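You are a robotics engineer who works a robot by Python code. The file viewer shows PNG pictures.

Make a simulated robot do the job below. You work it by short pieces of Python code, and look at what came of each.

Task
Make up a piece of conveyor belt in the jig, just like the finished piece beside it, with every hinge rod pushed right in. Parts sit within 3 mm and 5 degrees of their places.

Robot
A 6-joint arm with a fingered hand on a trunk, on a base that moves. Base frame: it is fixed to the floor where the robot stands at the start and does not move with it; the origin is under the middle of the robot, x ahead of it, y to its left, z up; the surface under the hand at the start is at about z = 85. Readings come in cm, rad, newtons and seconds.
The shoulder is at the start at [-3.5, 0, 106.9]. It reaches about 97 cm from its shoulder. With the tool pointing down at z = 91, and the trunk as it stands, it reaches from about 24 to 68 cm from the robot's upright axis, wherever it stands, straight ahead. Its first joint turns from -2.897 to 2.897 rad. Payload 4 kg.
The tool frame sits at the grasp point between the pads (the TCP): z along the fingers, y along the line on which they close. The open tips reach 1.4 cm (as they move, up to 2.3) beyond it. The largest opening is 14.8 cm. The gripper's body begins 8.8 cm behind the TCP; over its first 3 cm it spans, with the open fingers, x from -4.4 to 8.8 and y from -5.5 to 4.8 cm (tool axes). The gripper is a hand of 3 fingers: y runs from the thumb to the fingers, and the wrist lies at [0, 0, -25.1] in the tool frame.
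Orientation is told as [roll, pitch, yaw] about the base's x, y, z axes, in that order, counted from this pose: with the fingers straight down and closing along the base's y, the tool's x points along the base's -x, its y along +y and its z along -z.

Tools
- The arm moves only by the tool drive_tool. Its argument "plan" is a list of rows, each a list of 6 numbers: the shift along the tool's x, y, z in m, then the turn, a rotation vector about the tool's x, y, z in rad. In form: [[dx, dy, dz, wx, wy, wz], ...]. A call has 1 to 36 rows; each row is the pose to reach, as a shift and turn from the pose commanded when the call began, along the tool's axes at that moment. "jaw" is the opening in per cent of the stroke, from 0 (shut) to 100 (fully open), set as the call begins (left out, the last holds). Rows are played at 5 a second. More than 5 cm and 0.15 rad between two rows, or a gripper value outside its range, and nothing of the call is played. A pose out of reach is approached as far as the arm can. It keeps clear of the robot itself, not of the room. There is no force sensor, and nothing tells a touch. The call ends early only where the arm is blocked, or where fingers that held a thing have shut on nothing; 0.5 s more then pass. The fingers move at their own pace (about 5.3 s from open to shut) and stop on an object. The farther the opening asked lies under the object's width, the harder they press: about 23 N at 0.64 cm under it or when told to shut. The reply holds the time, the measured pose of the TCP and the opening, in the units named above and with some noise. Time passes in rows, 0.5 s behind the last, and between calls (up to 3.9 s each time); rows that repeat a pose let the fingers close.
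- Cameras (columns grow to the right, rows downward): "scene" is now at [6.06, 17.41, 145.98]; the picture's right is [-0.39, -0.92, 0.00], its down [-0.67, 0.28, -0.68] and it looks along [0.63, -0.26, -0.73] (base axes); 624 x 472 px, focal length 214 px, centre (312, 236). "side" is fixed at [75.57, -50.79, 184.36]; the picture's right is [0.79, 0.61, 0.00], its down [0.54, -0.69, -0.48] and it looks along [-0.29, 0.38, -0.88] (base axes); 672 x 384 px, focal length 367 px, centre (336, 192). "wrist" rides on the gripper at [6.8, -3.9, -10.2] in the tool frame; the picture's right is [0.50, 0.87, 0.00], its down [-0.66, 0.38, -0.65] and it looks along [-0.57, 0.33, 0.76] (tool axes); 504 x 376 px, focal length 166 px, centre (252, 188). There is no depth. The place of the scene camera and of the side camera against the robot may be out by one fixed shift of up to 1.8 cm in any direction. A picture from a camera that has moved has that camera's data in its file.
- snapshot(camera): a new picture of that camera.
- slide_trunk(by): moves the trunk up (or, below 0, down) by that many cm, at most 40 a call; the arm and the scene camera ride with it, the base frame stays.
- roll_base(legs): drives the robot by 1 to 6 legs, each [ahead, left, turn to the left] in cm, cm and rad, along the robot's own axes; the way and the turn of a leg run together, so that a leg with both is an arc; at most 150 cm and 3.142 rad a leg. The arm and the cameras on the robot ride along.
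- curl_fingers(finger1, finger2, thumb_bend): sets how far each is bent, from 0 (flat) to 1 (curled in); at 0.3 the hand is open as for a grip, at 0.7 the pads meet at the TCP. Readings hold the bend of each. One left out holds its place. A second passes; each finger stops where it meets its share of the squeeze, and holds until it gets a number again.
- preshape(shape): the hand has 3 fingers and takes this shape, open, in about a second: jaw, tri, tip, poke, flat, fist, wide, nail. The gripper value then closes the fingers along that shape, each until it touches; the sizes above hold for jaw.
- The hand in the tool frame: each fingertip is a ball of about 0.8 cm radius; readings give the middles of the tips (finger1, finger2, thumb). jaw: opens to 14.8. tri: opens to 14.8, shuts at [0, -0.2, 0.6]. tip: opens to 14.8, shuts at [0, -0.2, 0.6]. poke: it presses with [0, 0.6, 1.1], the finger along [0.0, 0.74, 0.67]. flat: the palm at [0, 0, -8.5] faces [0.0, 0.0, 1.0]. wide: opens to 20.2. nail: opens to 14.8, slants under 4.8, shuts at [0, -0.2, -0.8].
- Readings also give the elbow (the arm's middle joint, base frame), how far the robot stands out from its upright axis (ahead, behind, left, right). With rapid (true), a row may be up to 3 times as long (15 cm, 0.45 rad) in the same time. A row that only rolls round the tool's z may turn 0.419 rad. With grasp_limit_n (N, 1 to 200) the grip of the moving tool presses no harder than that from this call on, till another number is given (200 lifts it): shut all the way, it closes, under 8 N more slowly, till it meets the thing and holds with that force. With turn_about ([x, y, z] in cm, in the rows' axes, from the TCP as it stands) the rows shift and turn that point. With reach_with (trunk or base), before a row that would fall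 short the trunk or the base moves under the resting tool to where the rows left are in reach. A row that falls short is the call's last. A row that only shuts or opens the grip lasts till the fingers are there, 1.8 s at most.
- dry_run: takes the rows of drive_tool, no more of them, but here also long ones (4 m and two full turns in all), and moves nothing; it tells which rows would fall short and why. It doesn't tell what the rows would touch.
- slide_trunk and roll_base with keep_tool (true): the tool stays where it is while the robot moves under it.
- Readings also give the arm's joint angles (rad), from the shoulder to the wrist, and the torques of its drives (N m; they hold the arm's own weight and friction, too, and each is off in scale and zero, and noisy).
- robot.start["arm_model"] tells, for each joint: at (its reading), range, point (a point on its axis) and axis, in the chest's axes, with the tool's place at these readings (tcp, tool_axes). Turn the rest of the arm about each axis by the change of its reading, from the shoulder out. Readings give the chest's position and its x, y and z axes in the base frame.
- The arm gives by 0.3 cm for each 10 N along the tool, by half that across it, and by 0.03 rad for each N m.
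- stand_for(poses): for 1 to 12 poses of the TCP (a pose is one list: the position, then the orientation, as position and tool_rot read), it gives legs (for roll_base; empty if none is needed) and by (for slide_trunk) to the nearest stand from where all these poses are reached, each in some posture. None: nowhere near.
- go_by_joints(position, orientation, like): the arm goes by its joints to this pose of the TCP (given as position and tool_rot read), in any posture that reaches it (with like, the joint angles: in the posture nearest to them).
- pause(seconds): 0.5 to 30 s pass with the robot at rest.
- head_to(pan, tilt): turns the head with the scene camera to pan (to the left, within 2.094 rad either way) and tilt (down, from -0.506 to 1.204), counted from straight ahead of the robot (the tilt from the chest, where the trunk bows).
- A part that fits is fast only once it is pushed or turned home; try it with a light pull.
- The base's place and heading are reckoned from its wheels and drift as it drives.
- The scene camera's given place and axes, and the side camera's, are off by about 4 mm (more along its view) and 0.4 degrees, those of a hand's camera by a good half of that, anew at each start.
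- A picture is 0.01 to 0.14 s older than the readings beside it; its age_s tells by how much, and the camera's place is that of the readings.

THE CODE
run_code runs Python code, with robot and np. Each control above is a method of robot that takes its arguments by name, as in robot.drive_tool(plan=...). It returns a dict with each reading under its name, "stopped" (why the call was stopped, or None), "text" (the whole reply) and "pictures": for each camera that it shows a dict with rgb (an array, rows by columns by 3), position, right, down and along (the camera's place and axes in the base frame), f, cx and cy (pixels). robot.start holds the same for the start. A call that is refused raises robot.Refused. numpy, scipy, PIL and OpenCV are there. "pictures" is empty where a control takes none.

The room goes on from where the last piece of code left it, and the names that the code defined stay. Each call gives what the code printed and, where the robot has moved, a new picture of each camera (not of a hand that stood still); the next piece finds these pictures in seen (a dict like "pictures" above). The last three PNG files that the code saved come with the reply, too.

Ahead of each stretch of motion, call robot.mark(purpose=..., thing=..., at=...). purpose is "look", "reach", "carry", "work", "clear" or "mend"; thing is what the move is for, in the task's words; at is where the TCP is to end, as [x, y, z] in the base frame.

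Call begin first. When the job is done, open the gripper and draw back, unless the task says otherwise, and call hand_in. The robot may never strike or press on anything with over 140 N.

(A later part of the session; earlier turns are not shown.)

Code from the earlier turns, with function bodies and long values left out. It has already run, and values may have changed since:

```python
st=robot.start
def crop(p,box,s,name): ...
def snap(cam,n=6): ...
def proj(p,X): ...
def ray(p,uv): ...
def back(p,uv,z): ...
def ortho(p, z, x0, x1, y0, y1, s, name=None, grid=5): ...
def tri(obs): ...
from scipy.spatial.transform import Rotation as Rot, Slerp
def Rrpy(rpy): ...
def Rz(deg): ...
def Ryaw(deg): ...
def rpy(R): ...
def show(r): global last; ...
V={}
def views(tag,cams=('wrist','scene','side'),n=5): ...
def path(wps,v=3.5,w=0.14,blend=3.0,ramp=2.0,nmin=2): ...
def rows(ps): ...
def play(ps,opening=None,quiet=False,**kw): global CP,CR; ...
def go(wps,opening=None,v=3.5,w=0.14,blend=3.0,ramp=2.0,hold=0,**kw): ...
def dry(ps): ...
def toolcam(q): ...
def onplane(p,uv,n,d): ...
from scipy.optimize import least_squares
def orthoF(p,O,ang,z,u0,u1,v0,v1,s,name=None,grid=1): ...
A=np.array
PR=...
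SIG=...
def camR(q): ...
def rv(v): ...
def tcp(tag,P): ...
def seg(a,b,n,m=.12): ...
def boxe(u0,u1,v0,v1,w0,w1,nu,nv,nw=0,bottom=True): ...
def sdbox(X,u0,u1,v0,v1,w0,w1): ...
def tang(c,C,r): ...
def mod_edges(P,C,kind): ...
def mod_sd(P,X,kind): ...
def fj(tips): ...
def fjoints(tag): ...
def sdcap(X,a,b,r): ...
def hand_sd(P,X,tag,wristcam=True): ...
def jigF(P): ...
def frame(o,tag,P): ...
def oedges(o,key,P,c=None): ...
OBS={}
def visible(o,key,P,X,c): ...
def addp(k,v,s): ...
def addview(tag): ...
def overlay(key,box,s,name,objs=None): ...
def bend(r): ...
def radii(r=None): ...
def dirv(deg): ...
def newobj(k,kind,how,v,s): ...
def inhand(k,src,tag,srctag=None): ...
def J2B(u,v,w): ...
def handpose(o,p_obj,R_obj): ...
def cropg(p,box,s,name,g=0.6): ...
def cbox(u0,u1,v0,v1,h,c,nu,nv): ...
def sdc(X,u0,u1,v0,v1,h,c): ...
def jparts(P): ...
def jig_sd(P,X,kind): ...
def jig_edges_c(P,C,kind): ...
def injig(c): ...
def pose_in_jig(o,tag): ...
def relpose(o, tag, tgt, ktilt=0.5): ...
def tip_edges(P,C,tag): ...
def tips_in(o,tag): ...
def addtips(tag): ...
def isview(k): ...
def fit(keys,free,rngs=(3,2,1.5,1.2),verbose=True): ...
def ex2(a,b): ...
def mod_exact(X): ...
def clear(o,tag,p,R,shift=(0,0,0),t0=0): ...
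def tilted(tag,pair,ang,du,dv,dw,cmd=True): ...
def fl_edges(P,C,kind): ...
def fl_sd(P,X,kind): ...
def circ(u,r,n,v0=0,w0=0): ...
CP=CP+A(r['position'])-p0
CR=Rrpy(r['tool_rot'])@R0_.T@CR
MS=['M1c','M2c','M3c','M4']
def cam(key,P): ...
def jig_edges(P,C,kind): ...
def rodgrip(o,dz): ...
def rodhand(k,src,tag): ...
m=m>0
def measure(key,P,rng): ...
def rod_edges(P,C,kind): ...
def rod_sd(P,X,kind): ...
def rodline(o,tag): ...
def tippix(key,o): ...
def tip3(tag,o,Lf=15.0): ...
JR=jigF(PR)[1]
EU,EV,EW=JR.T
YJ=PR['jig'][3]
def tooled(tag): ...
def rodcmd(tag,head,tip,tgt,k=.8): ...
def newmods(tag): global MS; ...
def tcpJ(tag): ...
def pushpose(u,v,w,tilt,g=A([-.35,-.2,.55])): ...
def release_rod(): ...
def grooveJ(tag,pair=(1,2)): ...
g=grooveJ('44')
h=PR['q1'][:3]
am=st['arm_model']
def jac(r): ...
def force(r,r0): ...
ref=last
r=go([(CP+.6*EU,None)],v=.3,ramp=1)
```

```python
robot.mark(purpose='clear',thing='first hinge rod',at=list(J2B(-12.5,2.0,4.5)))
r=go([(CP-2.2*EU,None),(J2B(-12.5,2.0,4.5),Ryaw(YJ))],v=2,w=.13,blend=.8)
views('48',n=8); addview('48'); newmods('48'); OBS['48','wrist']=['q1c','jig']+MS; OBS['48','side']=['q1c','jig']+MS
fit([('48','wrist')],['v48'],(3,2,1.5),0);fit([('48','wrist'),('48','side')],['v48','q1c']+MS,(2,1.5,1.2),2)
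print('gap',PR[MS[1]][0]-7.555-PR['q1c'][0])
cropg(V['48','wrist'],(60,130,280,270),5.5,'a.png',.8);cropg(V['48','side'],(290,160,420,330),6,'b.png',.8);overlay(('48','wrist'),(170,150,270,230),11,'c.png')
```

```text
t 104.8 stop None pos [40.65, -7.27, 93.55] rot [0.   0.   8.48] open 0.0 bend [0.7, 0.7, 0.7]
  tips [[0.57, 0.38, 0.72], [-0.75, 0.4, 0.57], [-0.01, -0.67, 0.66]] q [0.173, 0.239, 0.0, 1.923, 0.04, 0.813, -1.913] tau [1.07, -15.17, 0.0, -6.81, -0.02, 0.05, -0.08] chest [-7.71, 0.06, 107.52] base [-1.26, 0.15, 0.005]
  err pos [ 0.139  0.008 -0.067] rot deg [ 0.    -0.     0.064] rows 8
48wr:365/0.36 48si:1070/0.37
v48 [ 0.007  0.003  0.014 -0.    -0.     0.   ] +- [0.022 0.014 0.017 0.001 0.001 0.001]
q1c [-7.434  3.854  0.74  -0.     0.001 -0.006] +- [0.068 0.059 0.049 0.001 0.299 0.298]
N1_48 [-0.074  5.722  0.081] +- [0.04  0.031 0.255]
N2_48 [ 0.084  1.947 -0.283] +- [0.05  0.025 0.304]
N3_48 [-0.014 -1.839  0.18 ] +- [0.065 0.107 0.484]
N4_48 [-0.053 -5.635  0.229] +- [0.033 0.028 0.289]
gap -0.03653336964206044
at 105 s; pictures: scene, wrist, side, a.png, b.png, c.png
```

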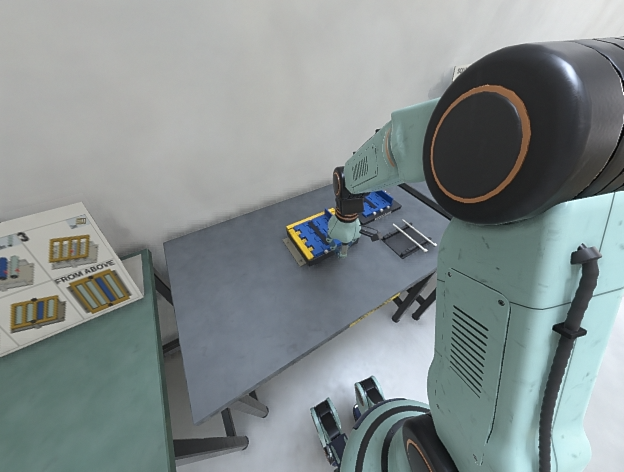

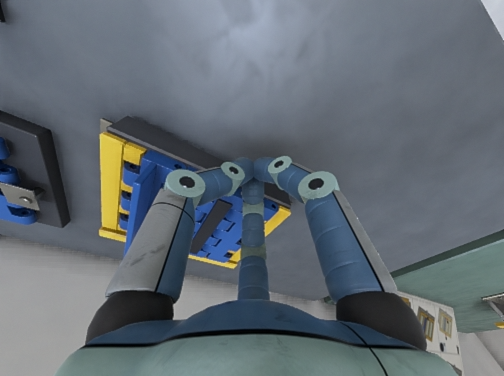

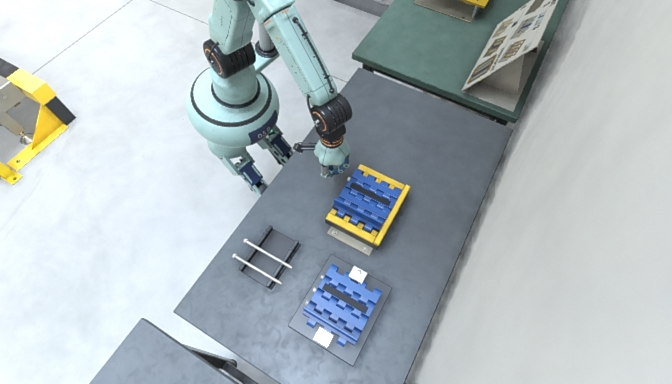

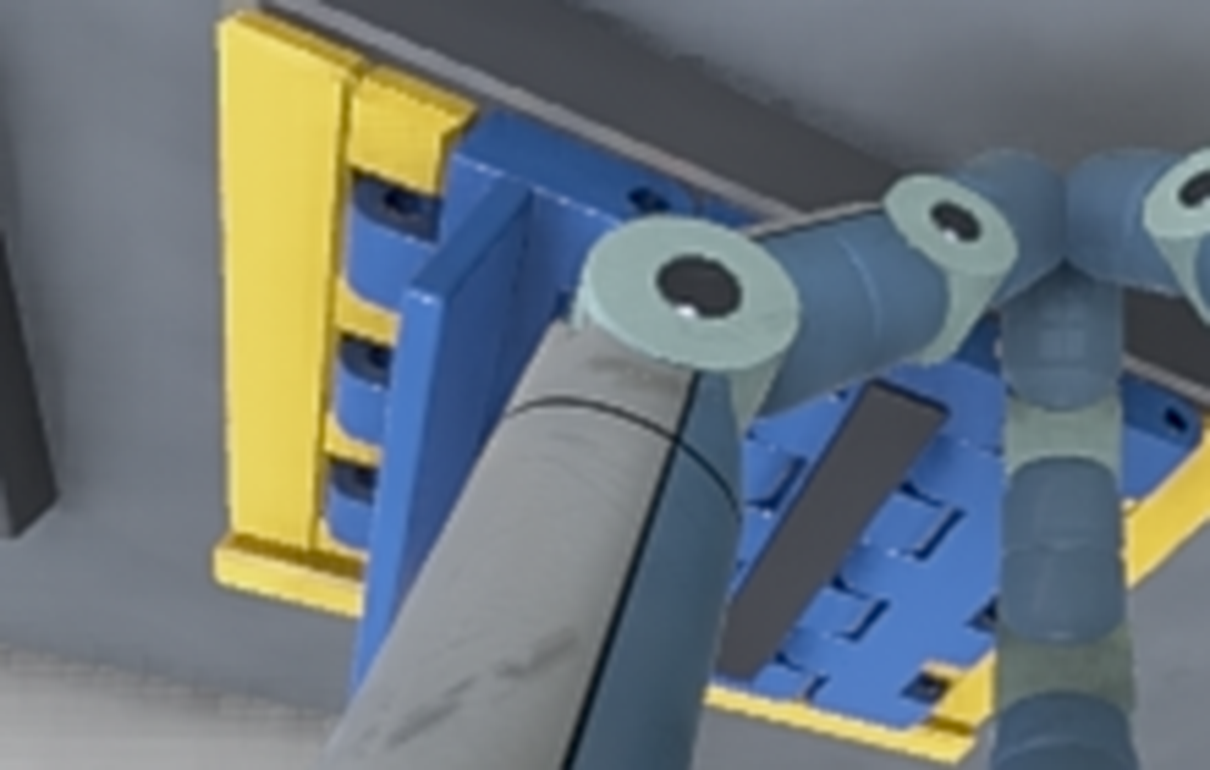

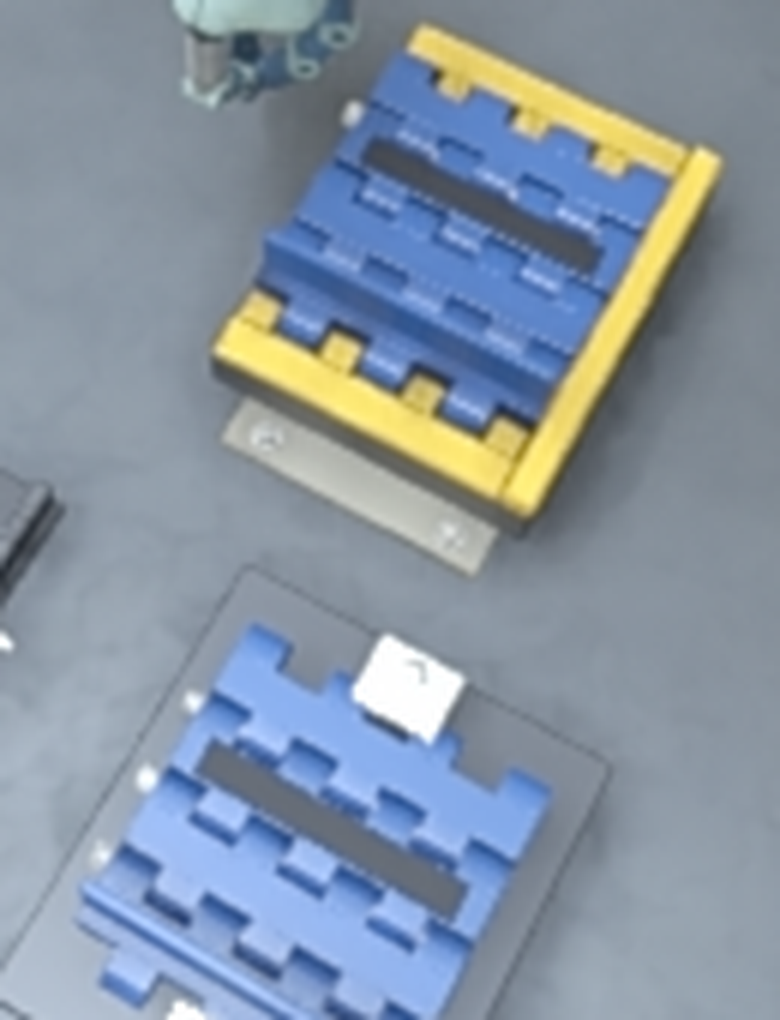

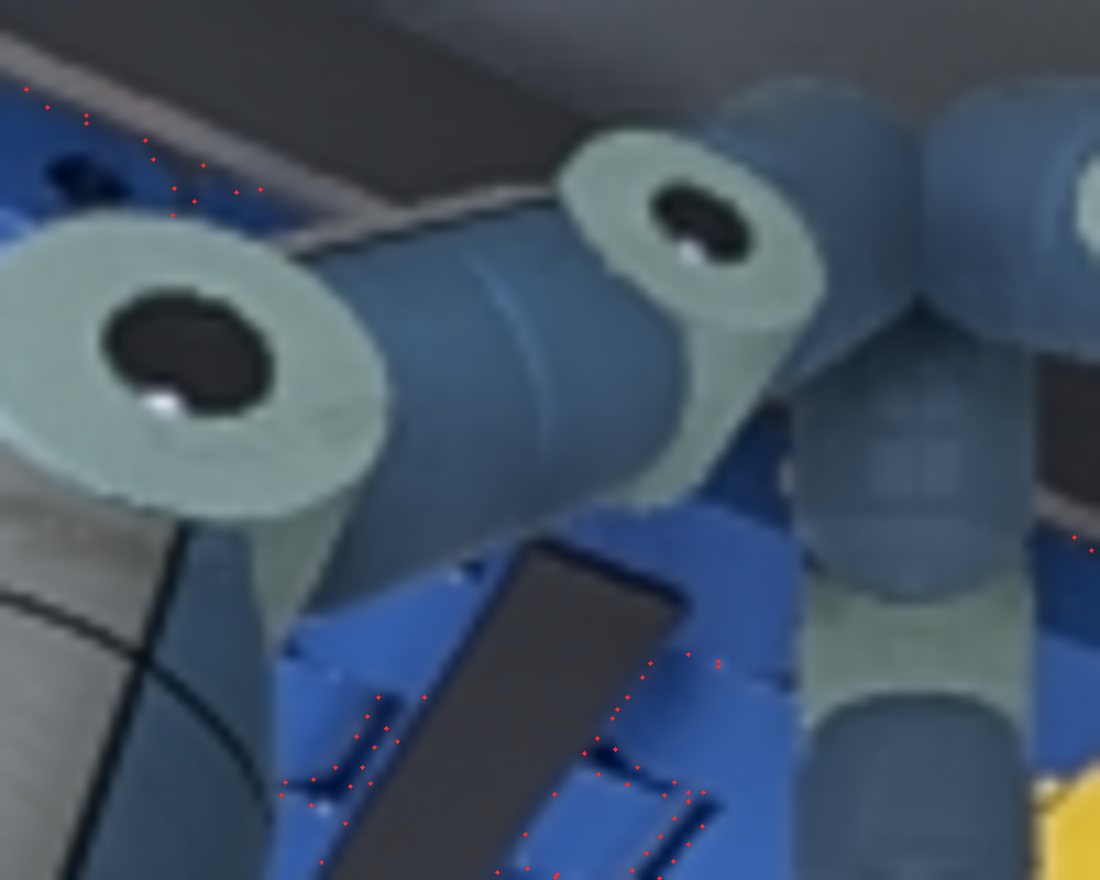

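```python
GU=6.75
def rodgrip(o,dz): p,R=frame(o,'35',PR); return p+R@A([GU,.45,0])+[0,0,.58+dz]
robot.mark(purpose='reach',thing='second hinge rod',at=list(rodgrip('r2',0)))
r=go([(rodgrip('r2',5.5),Ryaw(YJ)),(rodgrip('r2',2.0),None)],v=3,blend=2,hold=1,opening=2.2)
views('49'); addview('49'); OBS['49','wrist']=['r2','r3','jig','q1c']+MS
fit([('49','wrist')],['v49'],(4,3,2,1.5),2); print(tips_in('r2','49'))
overlay(('49','wrist'),(0,0,504,330),2.6,'a.png');cropg(V['49','scene'],(275,175,415,275),9,'b.png',.8)
def fk(q):
    q=q-A(am['at']); pts=A(am['point'],float); ax=A(am['axis'],float); t=A(am['tcp'],float); R=A(am['tool_axes']).T
    for i in range(6,-1,-1):
        Q=rv(ax[i]*q[i]); t=Q@(t-pts[i])+pts[i]; R=Q@R
    C=A(last['chest axes']).T; return A(last['chest position'])+C@t,C@R
def ik(p,R,q0):
    def f(q): a,b=fk(q); return np.r_[a-p,20*Rot.from_matrix(b@R.T).as_rotvec(),q[2]]
    return least_squares(f,q0).x
def pushpose2(u,v,w,tilt,g=A([0,.4,.6])):
    R=rv(-EV*np.radians(tilt))@Ryaw(YJ-90); return J2B(u,v,w)-R@g,R
q0=A([0.262, 0.047, 0.0, 2.416, 0.492, 0.307, -2.948])
for f,q7 in((pushpose,-2.9),(pushpose2,-.8)):
    q0[6]=q7
    for a in((-20.2,0,.6,8),(-9,0,.75,15),(-20.2,-3.7,.6,6),(-14,-3.7,.7,14),(-9,-3.7,.75,20),(-9,-3.7,.75,26)): print(a,ik(*f(*a),q0))
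```

```text
t 107.9 stop None pos [40.69, -36.32, 90.46] rot [0.057 0.115 8.594] open 2.31 bend [0.64, 0.64, 0.63]
  tips [[1.68, 0.95, 0.61], [-1.66, 1.01, 0.61], [-0.02, -1.85, 0.51]] q [0.7, 0.595, 0.0, 1.457, 0.133, 0.962, -2.487] tau [2.15, -19.99, 0.15, -7.35, -0.06, -0.17, -0.03] chest [-7.71, 0.05, 107.52] base [-1.26, 0.15, 0.005]
  err pos [ 0.114 -0.09   0.085] rot deg [0.04  0.122 0.179] rows 14
49wr:303/0.29
v49 [-0.061 -0.054 -0.004  0.     0.     0.   ] +- [0.005 0.005 0.013 0.001 0.001 0.001]
[[ 5.072  1.276  2.046]
 [ 8.412  1.356  2.036]
 [ 6.789 -1.514  2.137]]
(-20.2, 0, 0.6, 8) [ 0.334  0.113  0.     2.294  0.269  0.463 -2.798]
(-9, 0, 0.75, 15) [ 0.244  0.262  0.     2.053  0.329  0.436 -2.756]
(-20.2, -3.7, 0.6, 6) [ 0.413  0.164  0.     2.212  0.244  0.532 -2.848]
(-14, -3.7, 0.7, 14) [ 0.376  0.219  0.     2.139  0.43   0.445 -2.975]
(-9, -3.7, 0.75, 20) [ 0.346  0.274 -0.     2.071  0.605  0.384 -3.106]
(-9, -3.7, 0.75, 26) [ 0.373  0.259 -0.     2.149  1.038  0.319 -3.552]
(-20.2, 0, 0.6, 8) [ 0.334  0.112 -0.     2.293  0.268  0.464 -0.703]
(-9, 0, 0.75, 15) [ 0.244  0.261  0.     2.053  0.328  0.437 -0.661]
(-20.2, -3.7, 0.6, 6) [ 0.413  0.163 -0.     2.212  0.243  0.534 -0.753]
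(-14, -3.7, 0.7, 14) [ 0.376  0.217 -0.     2.139  0.429  0.446 -0.88 ]
(-9, -3.7, 0.75, 20) [ 0.346  0.272  0.     2.071  0.604  0.385 -1.01 ]
(-9, -3.7, 0.75, 26) [ 0.373  0.257 -0.     2.15   1.036  0.319 -1.455]
at 108 s; pictures: scene, wrist, side, a.png, b.png
```

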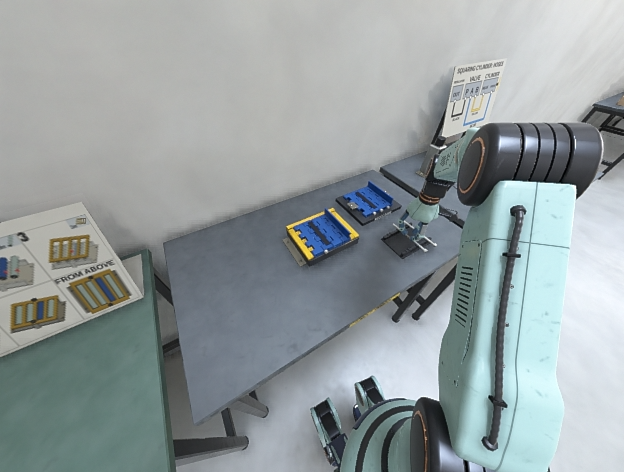

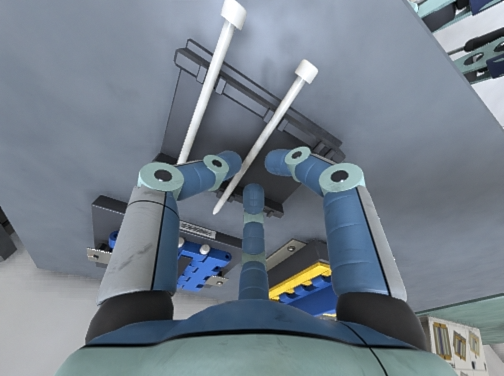

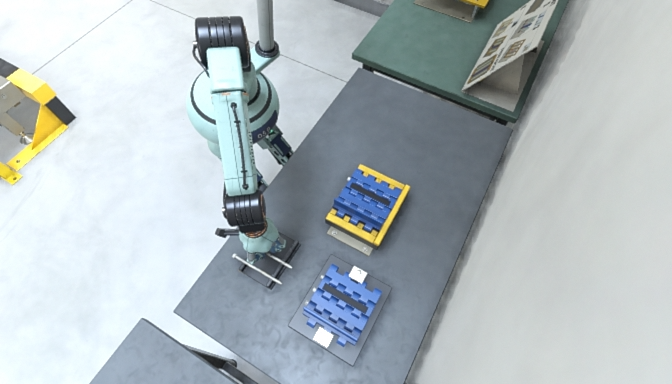

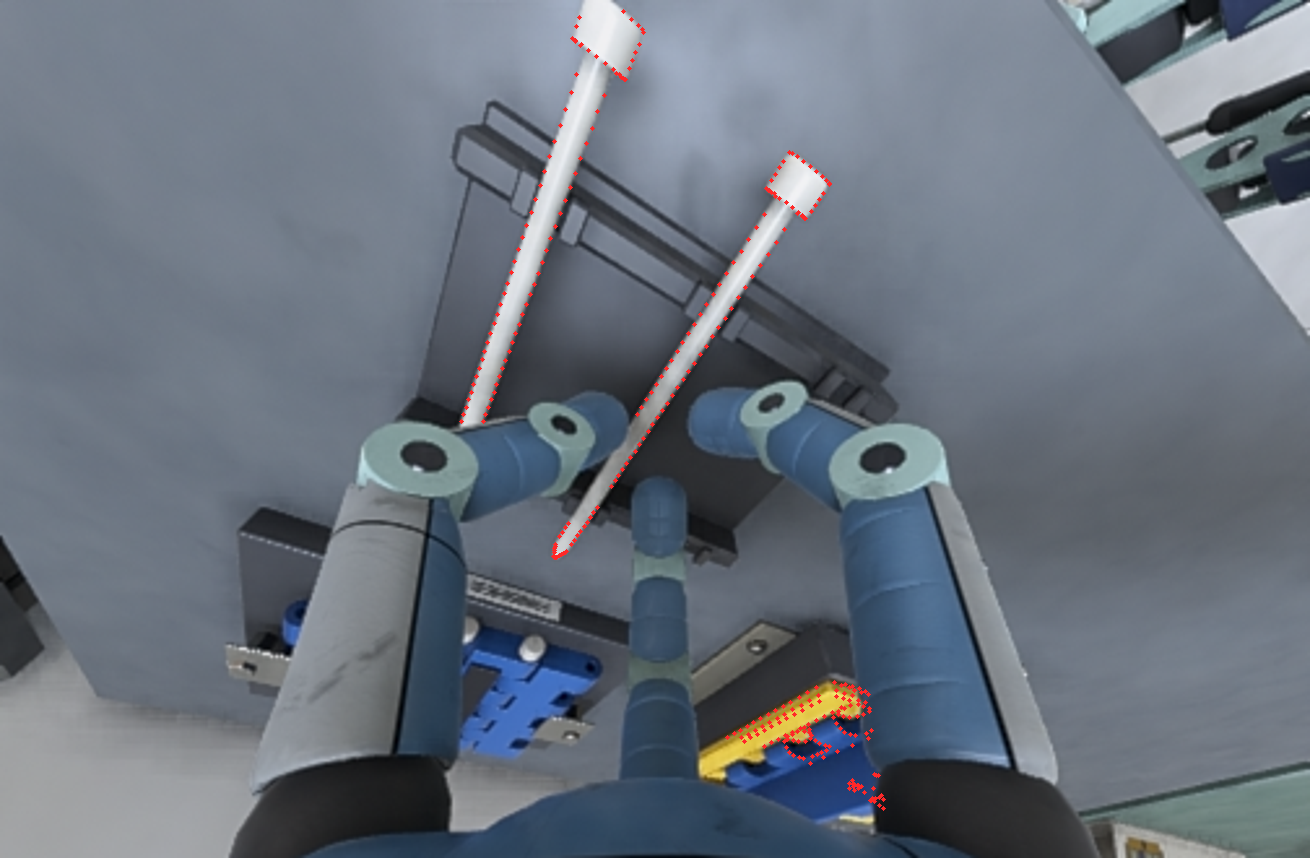

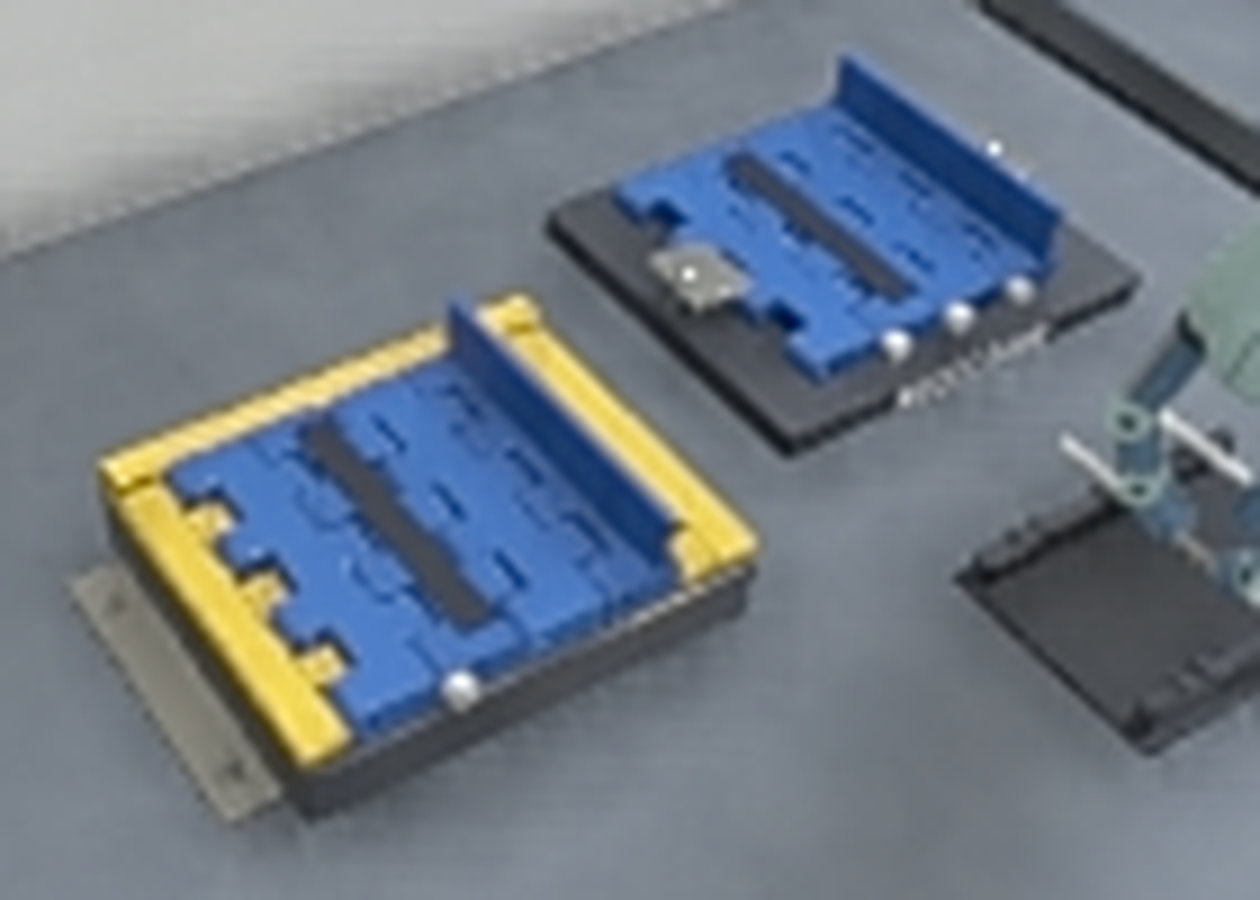

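```python
def take_rod(o,tag,name,hv,others,done):
    n=int(tag); t1,t2,t3=str(n+1),str(n+2),str(n+3)
    ti=tips_in(o,tag); d=JR@A([6.7-ti[:,0].mean(),.42-ti[:,1].mean(),0]); dz=ti[:,2].mean()+.03
    go([(CP+d+[0,0,-.7],None),(CP+d+[0,0,-dz],None)],v=1,blend=.3,grasp_limit_n=10)
    r=play([(CP,CR)]*2,opening=0,grasp_limit_n=10); print(radii()); assert .3<r['opening']<.9
    views(t1,('wrist',)); addview(t1); h='h'+t1; rodhand(h,o,t1); OBS[t1,'wrist']=others+['jig',h]+MS
    fit([(t1,'wrist')],['v'+t1,h],(3,2,1.5),0); print(tips_in(h,t1),rodline(h,t1))
    robot.mark(purpose='carry',thing=name,at=list(J2B(-17,hv+.4,1.33)))
    r=go([(CP+[0,0,2.0],None)],v=1); views(t2,('wrist',)); addview(t2); print(V[t2,'wrist']['f64'][m].mean()); assert V[t2,'wrist']['f64'][m].mean()>160
    p,R=relpose(h,t1,(-23.6,hv,.76),0)
    go([(CP+[0,0,1.8]+3*EV-1*EU,None),(p-2.2*EU+[0,0,1.2]-2*EV,R),(p-1.5*EU,R),(p,R)],v=2.8,blend=1.2,hold=1)
    views(t3,n=8); addview(t3); h2='h'+t3; rodhand(h2,h,t3); OBS[t3,'wrist']=[h2,'jig']+MS+done
    fit([(t3,'wrist')],[h2,'v'+t3],(3,2,1.5),2); print(rodline(h2,t3),tip3(t3,h2,15.04),tips_in(h2,t3))
    print(tri([(injig(cam((t3,c),PR)),tippix((t3,c),h2)) for c in('wrist','side')]))
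    overlay((t3,'wrist'),(60,30,360,300),4,'a.png');cropg(V[t3,'wrist'],(170,190,260,270),12,'b.png',.7)
take_rod('r2','49','second hinge rod',.05,['r3'],['q1c'])
```

```text
t 109.2 stop None pos [40.43, -36.24, 88.21] rot [0.    0.115 8.594] open 2.31 bend [0.64, 0.64, 0.63]
  tips [[1.68, 0.95, 0.61], [-1.66, 1.01, 0.61], [-0.02, -1.85, 0.51]] q [0.696, 0.623, 0.0, 1.475, 0.138, 0.916, -2.491] tau [2.49, -20.06, 0.12, -7.28, 0.01, -0.15, -0.06] chest [-7.71, 0.06, 107.52] base [-1.26, 0.15, 0.005]
  err pos [-0.082 -0.049 -0.062] rot deg [-0.017  0.113  0.179] rows 5
t 110.8 stop None pos [40.43, -36.25, 88.23] rot [0.    0.115 8.594] open 0.58 bend [0.71, 0.71, 0.67]
  tips [[0.52, 0.43, 0.49], [-0.62, 0.47, 0.47], [-0.05, -1.16, 0.5]] q [0.696, 0.623, 0.0, 1.475, 0.138, 0.916, -2.491] tau [2.86, -19.43, 0.13, -7.57, 0.01, -0.15, -0.07] chest [-7.71, 0.05, 107.52] base [-1.26, 0.14, 0.005]
  err pos [-0.082 -0.059 -0.042] rot deg [-0.017  0.113  0.179] rows 2
[[0.67, 0.49], [0.78, 0.47], [1.16, 0.5]]
[[ 6.059  0.855 -0.211]
 [ 7.198  0.924 -0.239]
 [ 6.668 -0.72  -0.246]] (array([-23.36 , -27.038,  -1.343]), array([ -8.239, -27.359,  -0.733]))
t 111.9 stop None pos [40.42, -36.23, 90.21] rot [0.    0.115 8.594] open 0.62 bend [0.71, 0.71, 0.67]
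  tips [[0.52, 0.43, 0.49], [-0.62, 0.47, 0.47], [-0.05, -1.23, 0.59]] q [0.7, 0.593, 0.0, 1.466, 0.134, 0.955, -2.489] tau [2.64, -19.54, 0.24, -8.19, -0.01, 0.0, -0.11] chest [-7.71, 0.06, 107.52] base [-1.26, 0.15, 0.005]
  err pos [-0.092 -0.039 -0.062] rot deg [-0.017  0.113  0.179] rows 4
204.26715227193893
t 114.9 stop None pos [36.14, -9.31, 90.44] rot [0.286 0.458 9.568] open 0.62 bend [0.71, 0.71, 0.67]
  tips [[0.52, 0.43, 0.49], [-0.62, 0.47, 0.47], [-0.05, -1.23, 0.59]] q [0.237, 0.222, 0.0, 2.079, 0.066, 0.684, -2.019] tau [1.55, -13.91, 0.34, -6.17, 0.08, -0.12, -0.12] chest [-7.71, 0.05, 107.52] base [-1.26, 0.15, 0.005]
  err pos [-0.139 -0.018  0.065] rot deg [ 0.206  0.5   -0.061] rows 14
52wr:400/0.40
h52 [-6.624 -0.482 -0.262  0.     0.223  0.374] +- [0.009 0.031 0.091 0.001 0.379 0.141]
v52 [ 0.042 -0.042  0.046  0.    -0.    -0.   ] +- [0.025 0.015 0.016 0.001 0.001 0.001]
(array([-23.658,   0.217,   0.87 ]), array([-8.528,  0.238,  1.331])) [-8.618  0.271  1.287] [[ 6.08   0.859 -0.182]
 [ 7.219  0.92  -0.205]
 [ 6.676 -0.79  -0.304]]
(array([-9.033,  0.143,  1.552]), [array([-0.216, -0.194]), array([ 0.05 , -0.085])])
at 115 s; pictures: scene, wrist, side, a.png, b.png
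```

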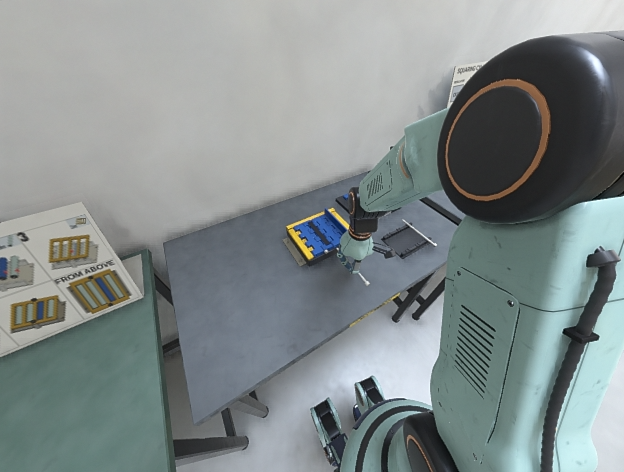

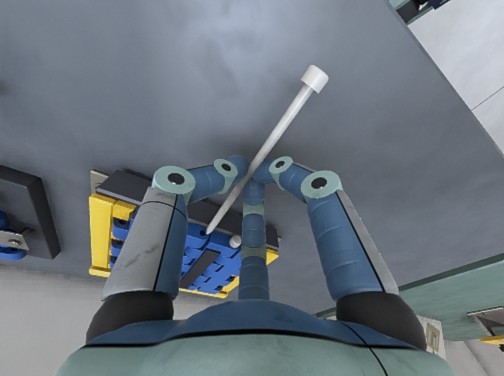

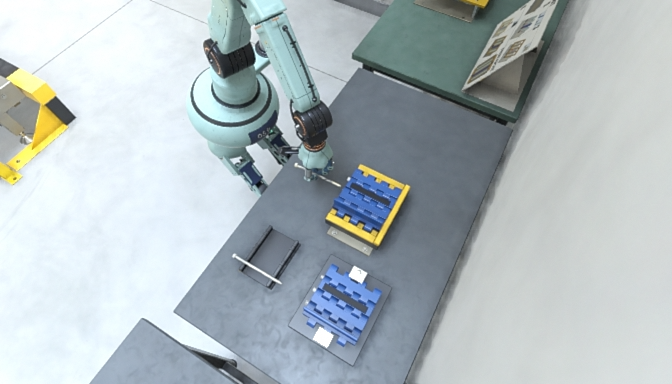

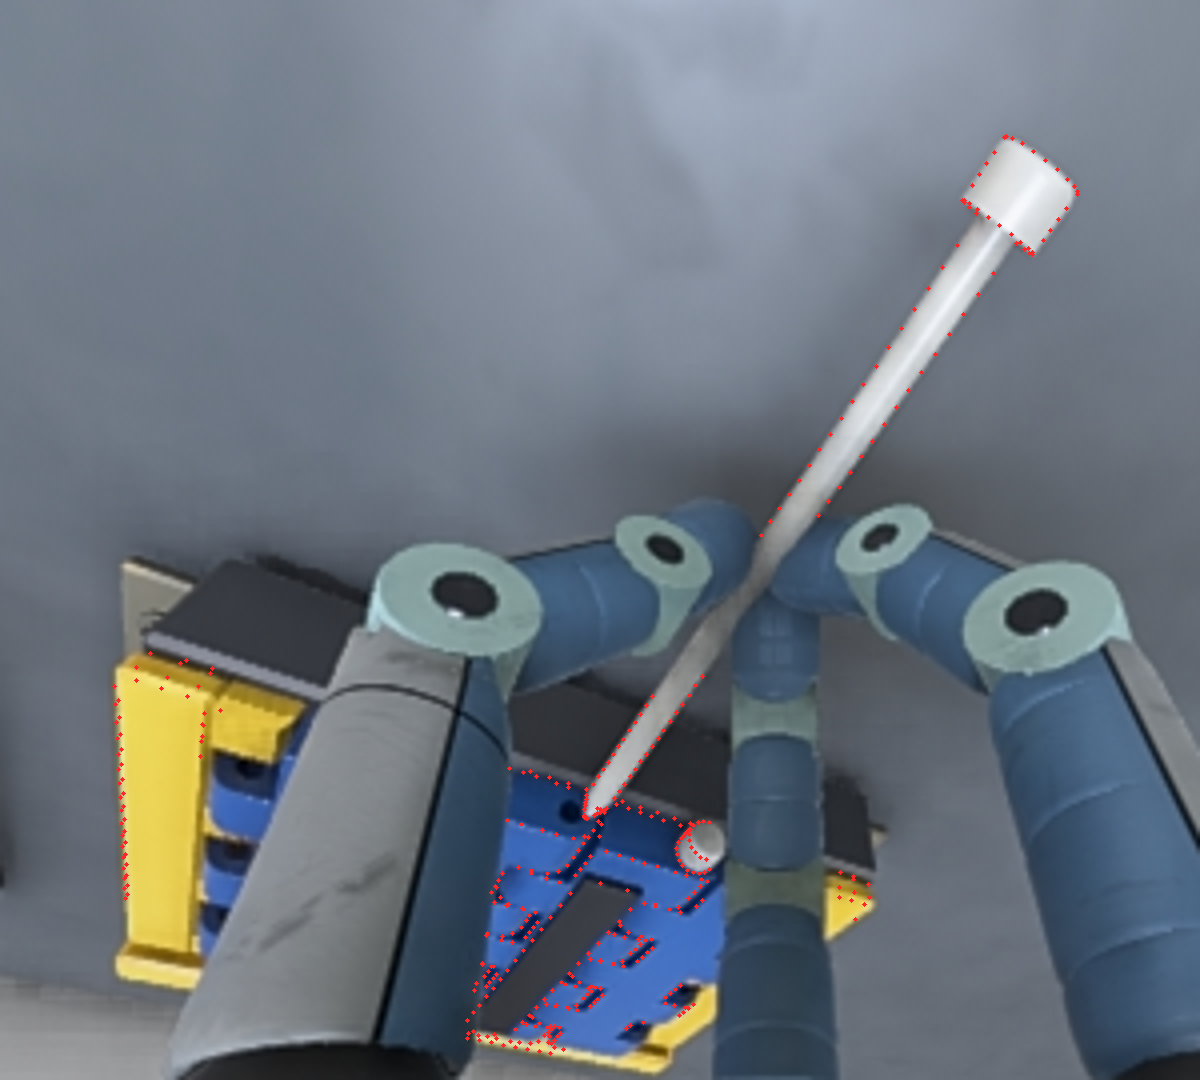

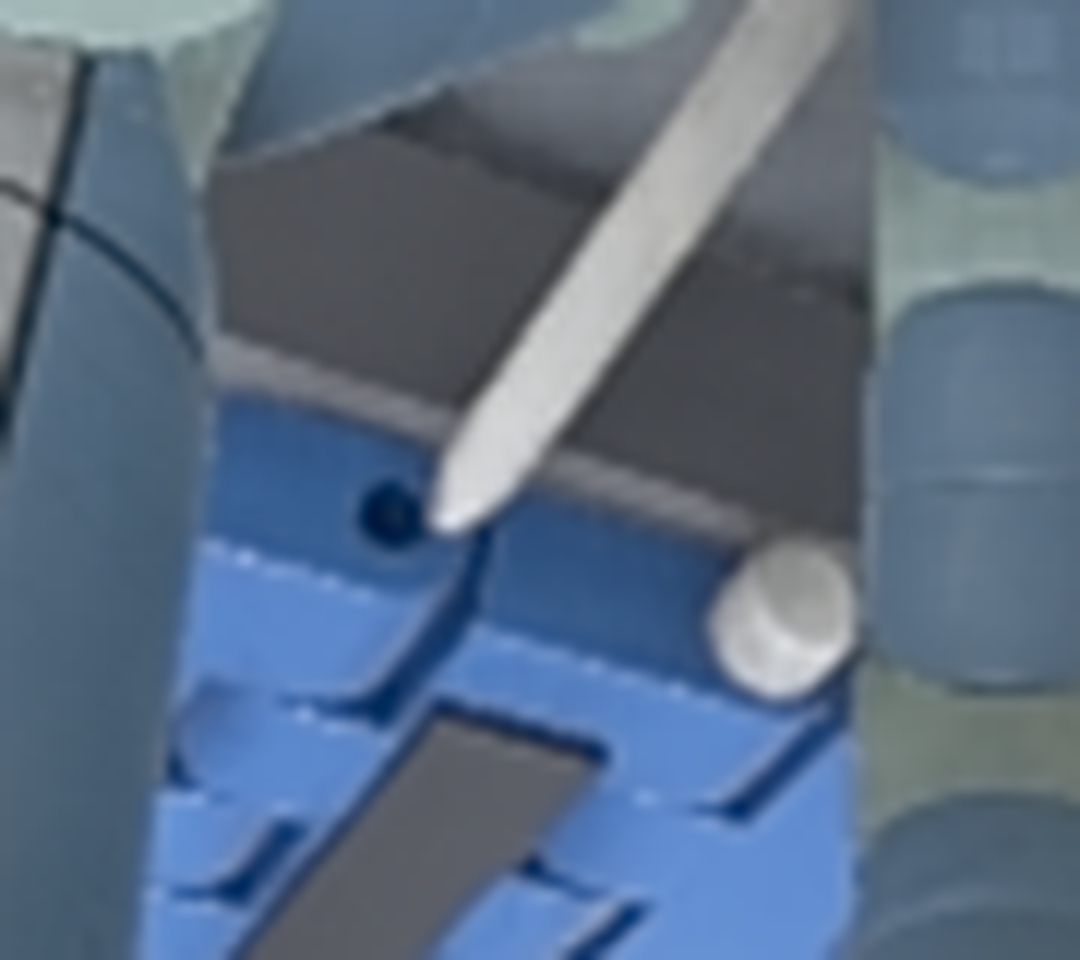

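```python
SIG['q1c']=[.5,.1,.015,.001,.2,.2]; fit([('52','wrist')],['q1c'],(1.5,1.2)); 
hole=onplane(injig(cam(('52','wrist'),PR)),A([392,515])/12+[170,190],A([1.,0,0]),-7.58); print(hole)
tp=tip3('52','h52',15.04); hd=rodline('h52','52')[0]
hv=float(np.clip(hole[1],0,.1))
robot.mark(purpose='work',thing='second hinge rod',at=list(J2B(-10.8,.45,1.1)))
r=go([rodcmd('52',hd,tp,(-8.1,hv,.75),.9)],v=.4,ramp=1.5)
views('53',('wrist',)); addview('53'); rodhand('h53','h52','53'); OBS['53','wrist']=['h53','jig','q1c']+MS
fit([('53','wrist')],['v53'],(3,2,1.5),0); tp2=tip3('53','h53',15.04); print(rodline('h53','53'),tp2)
cropg(V['53','wrist'],(170,190,260,270),12,'b.png',.7)
e=A([0,hv-tp2[1],.74-tp2[2]]); assert np.linalg.norm(e)<.22
r=go([(CP+JR@(e*.8+[.15,0,0]),None),(CP+JR@(e*.8+[1.7,0,0]),None)],v=.5,blend=.1,ramp=1.5)
views('54'); addview('54'); rodhand('h54','h53','54'); OBS['54','wrist']=['h54','jig','q1c']+MS
fit([('54','wrist')],['h54','v54'],(3,2,1.5),2); print(rodline('h54','54'),tips_in('h54','54'),tcpJ('54'))
cropg(V['54','wrist'],(170,50,340,260),5,'a.png',.8)
```

```text
52wr:391/0.34
q1c [-7.51   3.8    0.739 -0.    -0.001  0.002] +- [0.048 0.028 0.015 0.001 0.2   0.2  ]
[-7.58   0.012  0.72 ]
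t 116.0 stop None pos [36.75, -9.6, 90.09] rot [0.057 1.49  9.626] open 0.62 bend [0.71, 0.71, 0.67]
  tips [[0.52, 0.43, 0.49], [-0.62, 0.47, 0.47], [-0.05, -1.23, 0.59]] q [0.232, 0.25, 0.0, 2.047, 0.047, 0.705, -2.0] tau [0.92, -14.38, 0.06, -6.51, 0.0, -0.13, -0.09] chest [-7.71, 0.05, 107.52] base [-1.26, 0.15, 0.005]
  err pos [-0.078 -0.154  0.044] rot deg [0.019 0.066 0.181] rows 4
(array([-23.216,  -0.163,   0.607]), array([-8.08 , -0.128,  0.779])) [-8.176 -0.112  0.712]
t 117.3 stop None pos [38.44, -9.21, 89.89] rot [0.057 1.49  9.626] open 0.62 bend [0.71, 0.71, 0.67]
  tips [[0.52, 0.43, 0.49], [-0.62, 0.47, 0.47], [-0.05, -1.23, 0.59]] q [0.216, 0.281, 0.0, 1.99, 0.042, 0.73, -1.979] tau [0.84, -14.99, 0.18, -6.28, 0.08, -0.15, -0.08] chest [-7.71, 0.05, 107.52] base [-1.26, 0.15, 0.005]
  err pos [-0.055 -0.111 -0.179] rot deg [0.019 0.066 0.181] rows 5
54wr:367/0.41
h54 [-6.631 -0.464 -0.269  0.     0.734  0.427] +- [0.01  0.032 0.092 0.001 0.966 0.34 ]
v54 [ 0.043 -0.022  0.073  0.    -0.    -0.   ] +- [0.023 0.013 0.015 0.001 0.001 0.001]
(array([-21.436,  -0.113,   0.574]), array([-6.3  ,  0.036,  0.554])) [[ 6.094  0.839 -0.123]
 [ 7.233  0.892 -0.132]
 [ 6.679 -0.814 -0.238]] [-14.81    0.367   0.919]
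at 117 s; pictures: scene, wrist, side, b.png, a.png
```

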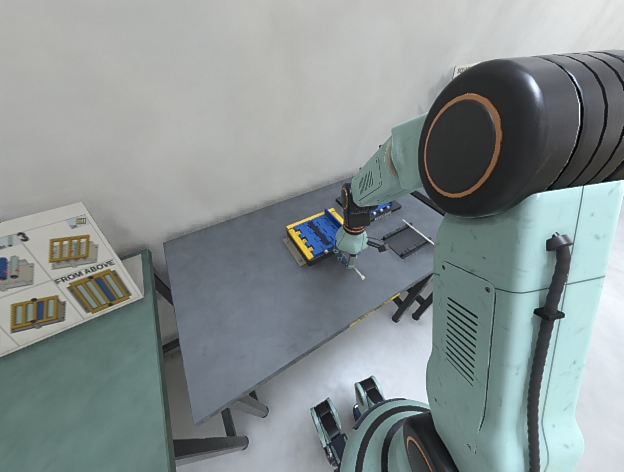

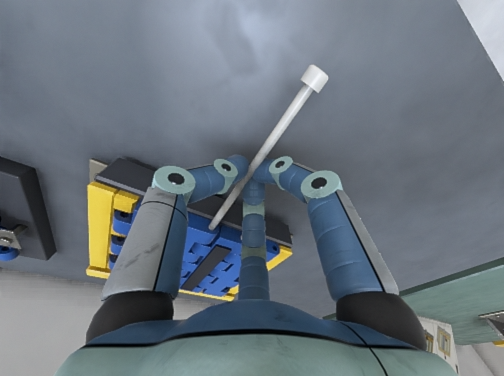

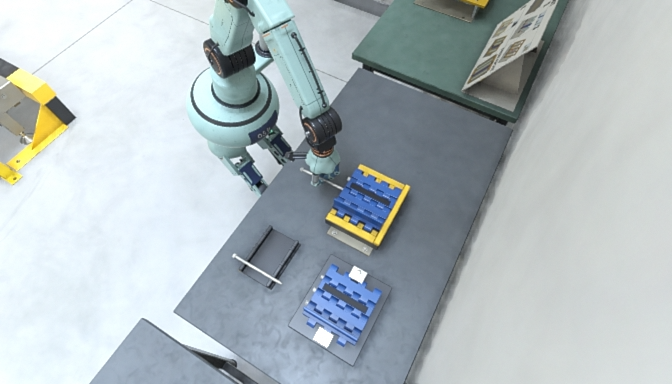

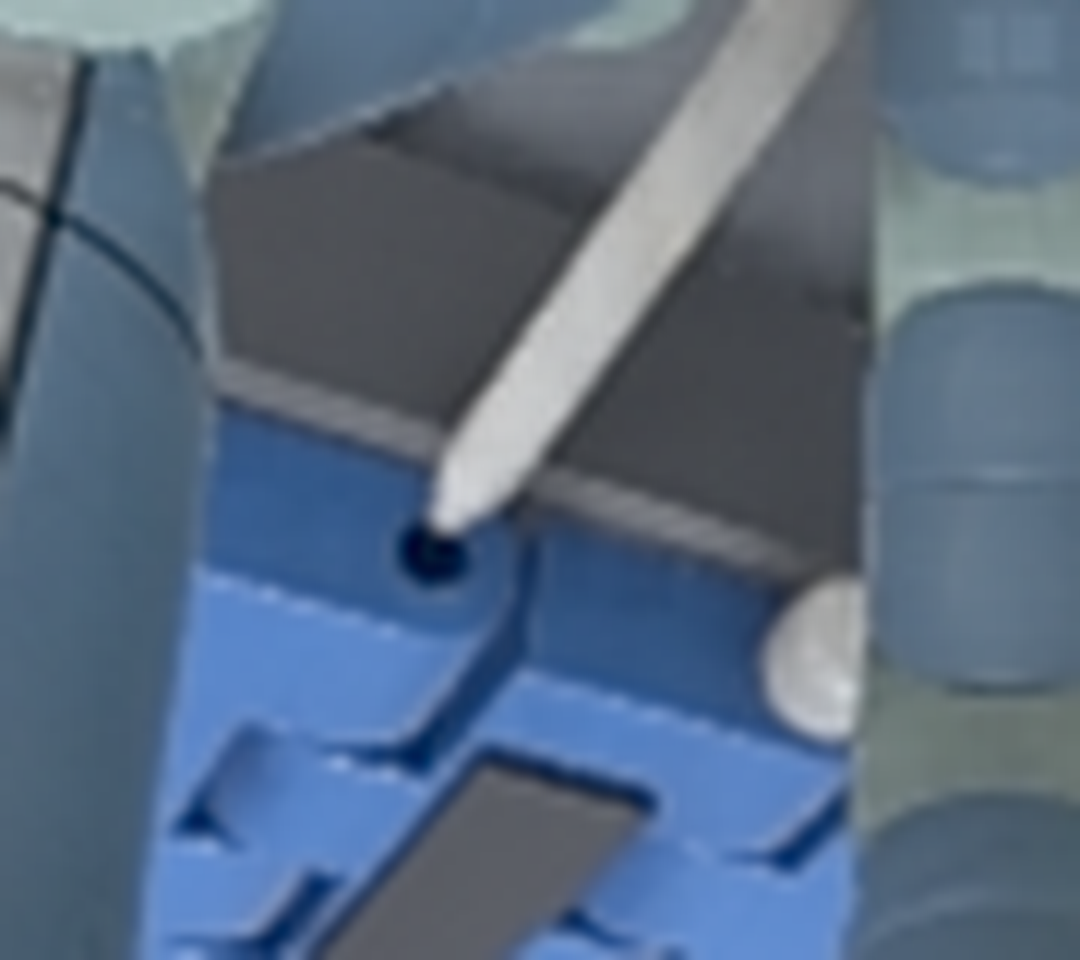

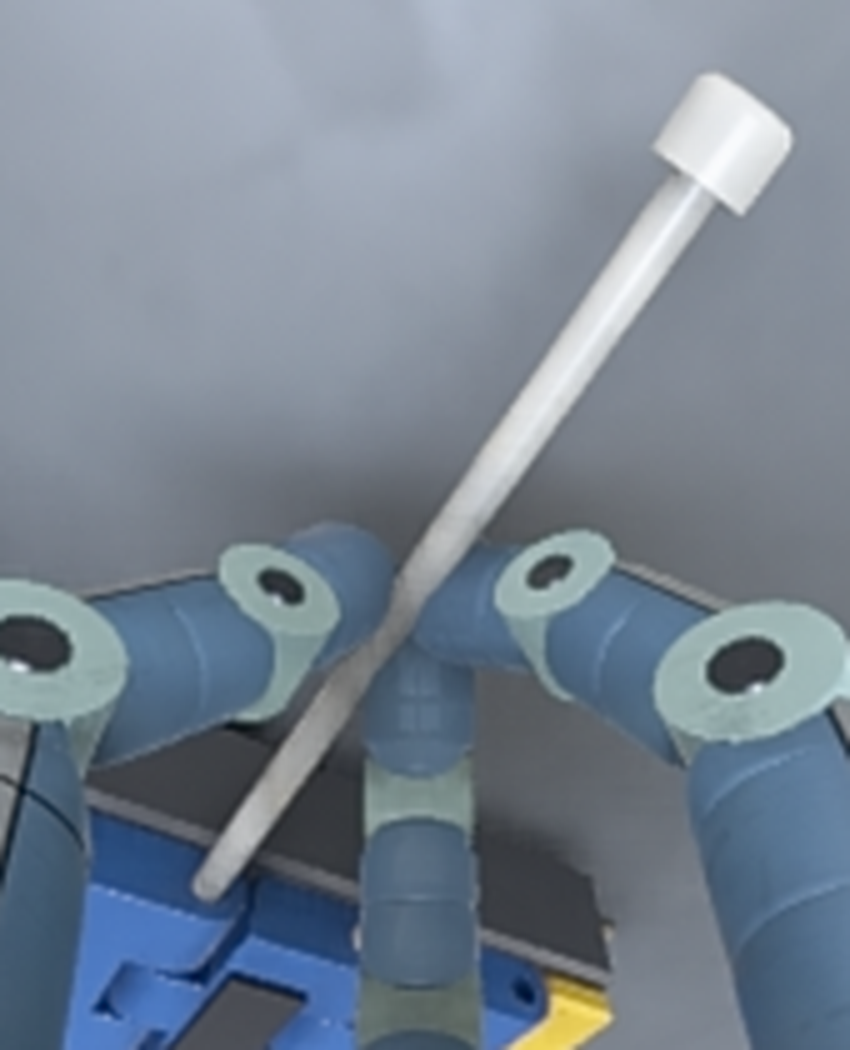

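```python
def release_rod():
    ps=[(CP+JR@A(d),CR) for d in((0,0,0),(0,0,0),(-.1,0,0),(-.45,.02,.15),(-1.1,.03,.8),(-1.8,.03,1.8),(-2.3,.03,2.5))]
    return play(ps,opening=1.55)
r=go([(CP+.5*EU+.08*EV+.12*EW,None),(CP+3.85*EU+.1*EV+.12*EW,None)],v=.6,blend=.2,ramp=1.5)
views('55',('wrist',)); addview('55'); rodhand('h55','h54','55'); OBS['55','wrist']=['h55','jig','q1c']+MS
fit([('55','wrist')],['h55','v55'],(3,2,1.5),2); hd,tp=rodline('h55','55'); print(hd,tp,tips_in('h55','55'),tcpJ('55'))
dif=np.abs(V['55','wrist']['f64']-V['54','wrist']['f64'])[60:98,296:334].mean(); print(dif); assert dif<12 and tp[0]>-2.9
robot.mark(purpose='reach',thing='head of the second hinge rod',at=list(pushpose(-20.1,0,.55,8)[0]))
r=release_rod()
views('56'); addview('56'); newobj('q2','rod','jig6',[hd[0],0,.45,0,-1.2,0],[.5,.3,.2,.001,1,1]); OBS['56','wrist']=['q2','jig','q1c']+MS
fit([('56','wrist')],['q2','v56'],(5,4,3,2,1.5),2); print(rodline('q2','56'))
overlay(('56','wrist'),(10,30,350,300),3.6,'b.png')
hu,hv,hw=PR['q2'][:3]; assert abs(hu-hd[0])<.6 and abs(hv)<.4
r=go([pushpose(hu-3,hv,3.3,8),pushpose(hu-2.6,hv,.55,8)],v=2,w=.12,blend=1.2,hold=1,opening=0,grasp_limit_n=10)
views('57'); addview('57'); OBS['57','wrist']=['q2','jig','q1c']+MS; OBS['57','side']=['q2','jig','r3']+MS
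fit([('56','wrist'),('57','wrist'),('57','side')],['q2','v56','v57'],(3,2,1.5),2); print(rodline('q2','57'),tips_in('q2','57'),grooveJ('57'))
overlay(('57','side'),(290,140,380,200),13,'c.png',['q2'])
```

```text
t 119.1 stop None pos [42.19, -8.54, 90.12] rot [0.057 1.49  9.626] open 0.62 bend [0.71, 0.71, 0.67]
  tips [[0.52, 0.43, 0.49], [-0.62, 0.47, 0.47], [-0.05, -1.23, 0.59]] q [0.185, 0.349, 0.0, 1.862, 0.033, 0.787, -1.941] tau [0.18, -16.59, 0.16, -7.05, 0.02, 0.05, -0.02] chest [-7.7, 0.05, 107.52] base [-1.26, 0.15, 0.005]
  err pos [-0.099 -0.104 -0.069] rot deg [0.019 0.066 0.181] rows 8
55wr:424/0.45
h55 [-6.633 -0.395 -0.35  -0.     1.029  0.107] +- [0.008 0.032 0.091 0.001 0.87  0.337]
v55 [-0.021 -0.035  0.014 -0.    -0.     0.   ] +- [0.016 0.01  0.011 0.001 0.001 0.001]
[-17.686   0.029   0.646] [-2.552  0.194  0.37 ] [[ 6.099  0.808 -0.017]
 [ 7.238  0.859 -0.005]
 [ 6.683 -0.846 -0.121]] [-11.057   0.484   0.994]
5.661172668513389
t 121.6 stop None pos [39.9, -8.84, 92.78] rot [0.115 1.432 9.626] open 1.53 bend [0.66, 0.66, 0.66]
  tips [[1.48, 0.83, 0.54], [-1.3, 0.72, 0.56], [0.0, -1.56, 0.56]] q [0.204, 0.258, 0.0, 1.927, 0.037, 0.812, -1.962] tau [1.0, -14.44, 0.32, -7.19, -0.06, 0.02, -0.02] chest [-7.72, 0.05, 107.52] base [-1.26, 0.15, 0.005]
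  err pos [-0.11  -0.097  0.091] rot deg [0.085 0.019 0.179] rows 7
56wr:398/0.42
q2 [-17.624  -0.044   0.5    -0.     -1.497   0.319] +- [0.031 0.041 0.14  0.001 0.8   0.34 ]
v56 [-0.007 -0.045 -0.031 -0.     0.    -0.   ] +- [0.023 0.016 0.018 0.001 0.001 0.001]
(array([-17.624,  -0.044,   0.5  ]), array([-2.492,  0.04 ,  0.896]))
t 123.8 stop None pos [32.68, -10.54, 90.18] rot [-3.552 -6.818 39.076] open 0.02 bend [0.7, 0.7, 0.7]
  tips [[0.7, 0.37, 0.55], [-0.65, 0.44, 0.67], [0.02, -0.67, 0.59]] q [0.337, 0.115, 0.0, 2.286, 0.269, 0.475, -2.805] tau [0.94, -11.94, 0.25, -6.1, 0.06, -0.19, -0.03] chest [-7.71, 0.05, 107.52] base [-1.26, 0.15, 0.005]
  err pos [-0.019 -0.038  0.025] rot deg [0.296 0.372 0.473] rows 9
56wr:404/0.43 57wr:443/0.49 57si:1322/0.39
q2 [-17.619  -0.043   0.493  -0.     -1.546   0.324] +- [0.024 0.03  0.081 0.001 0.691 0.33 ]
v56 [-0.003 -0.045 -0.031 -0.     0.    -0.   ] +- [0.022 0.015 0.018 0.001 0.001 0.001]
v57 [ 0.023 -0.055  0.009  0.     0.    -0.001] +- [0.027 0.014 0.017 0.001 0.001 0.001]
(array([-17.619,  -0.043,   0.493]), array([-2.488,  0.042,  0.901])) [[-3.802 -0.129  0.028]
 [-2.662  0.606  0.035]
 [-2.696 -0.69   0.104]] [-20.299  -0.1     0.49 ]
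at 124 s; pictures: scene, wrist, side, b.png, c.png
```

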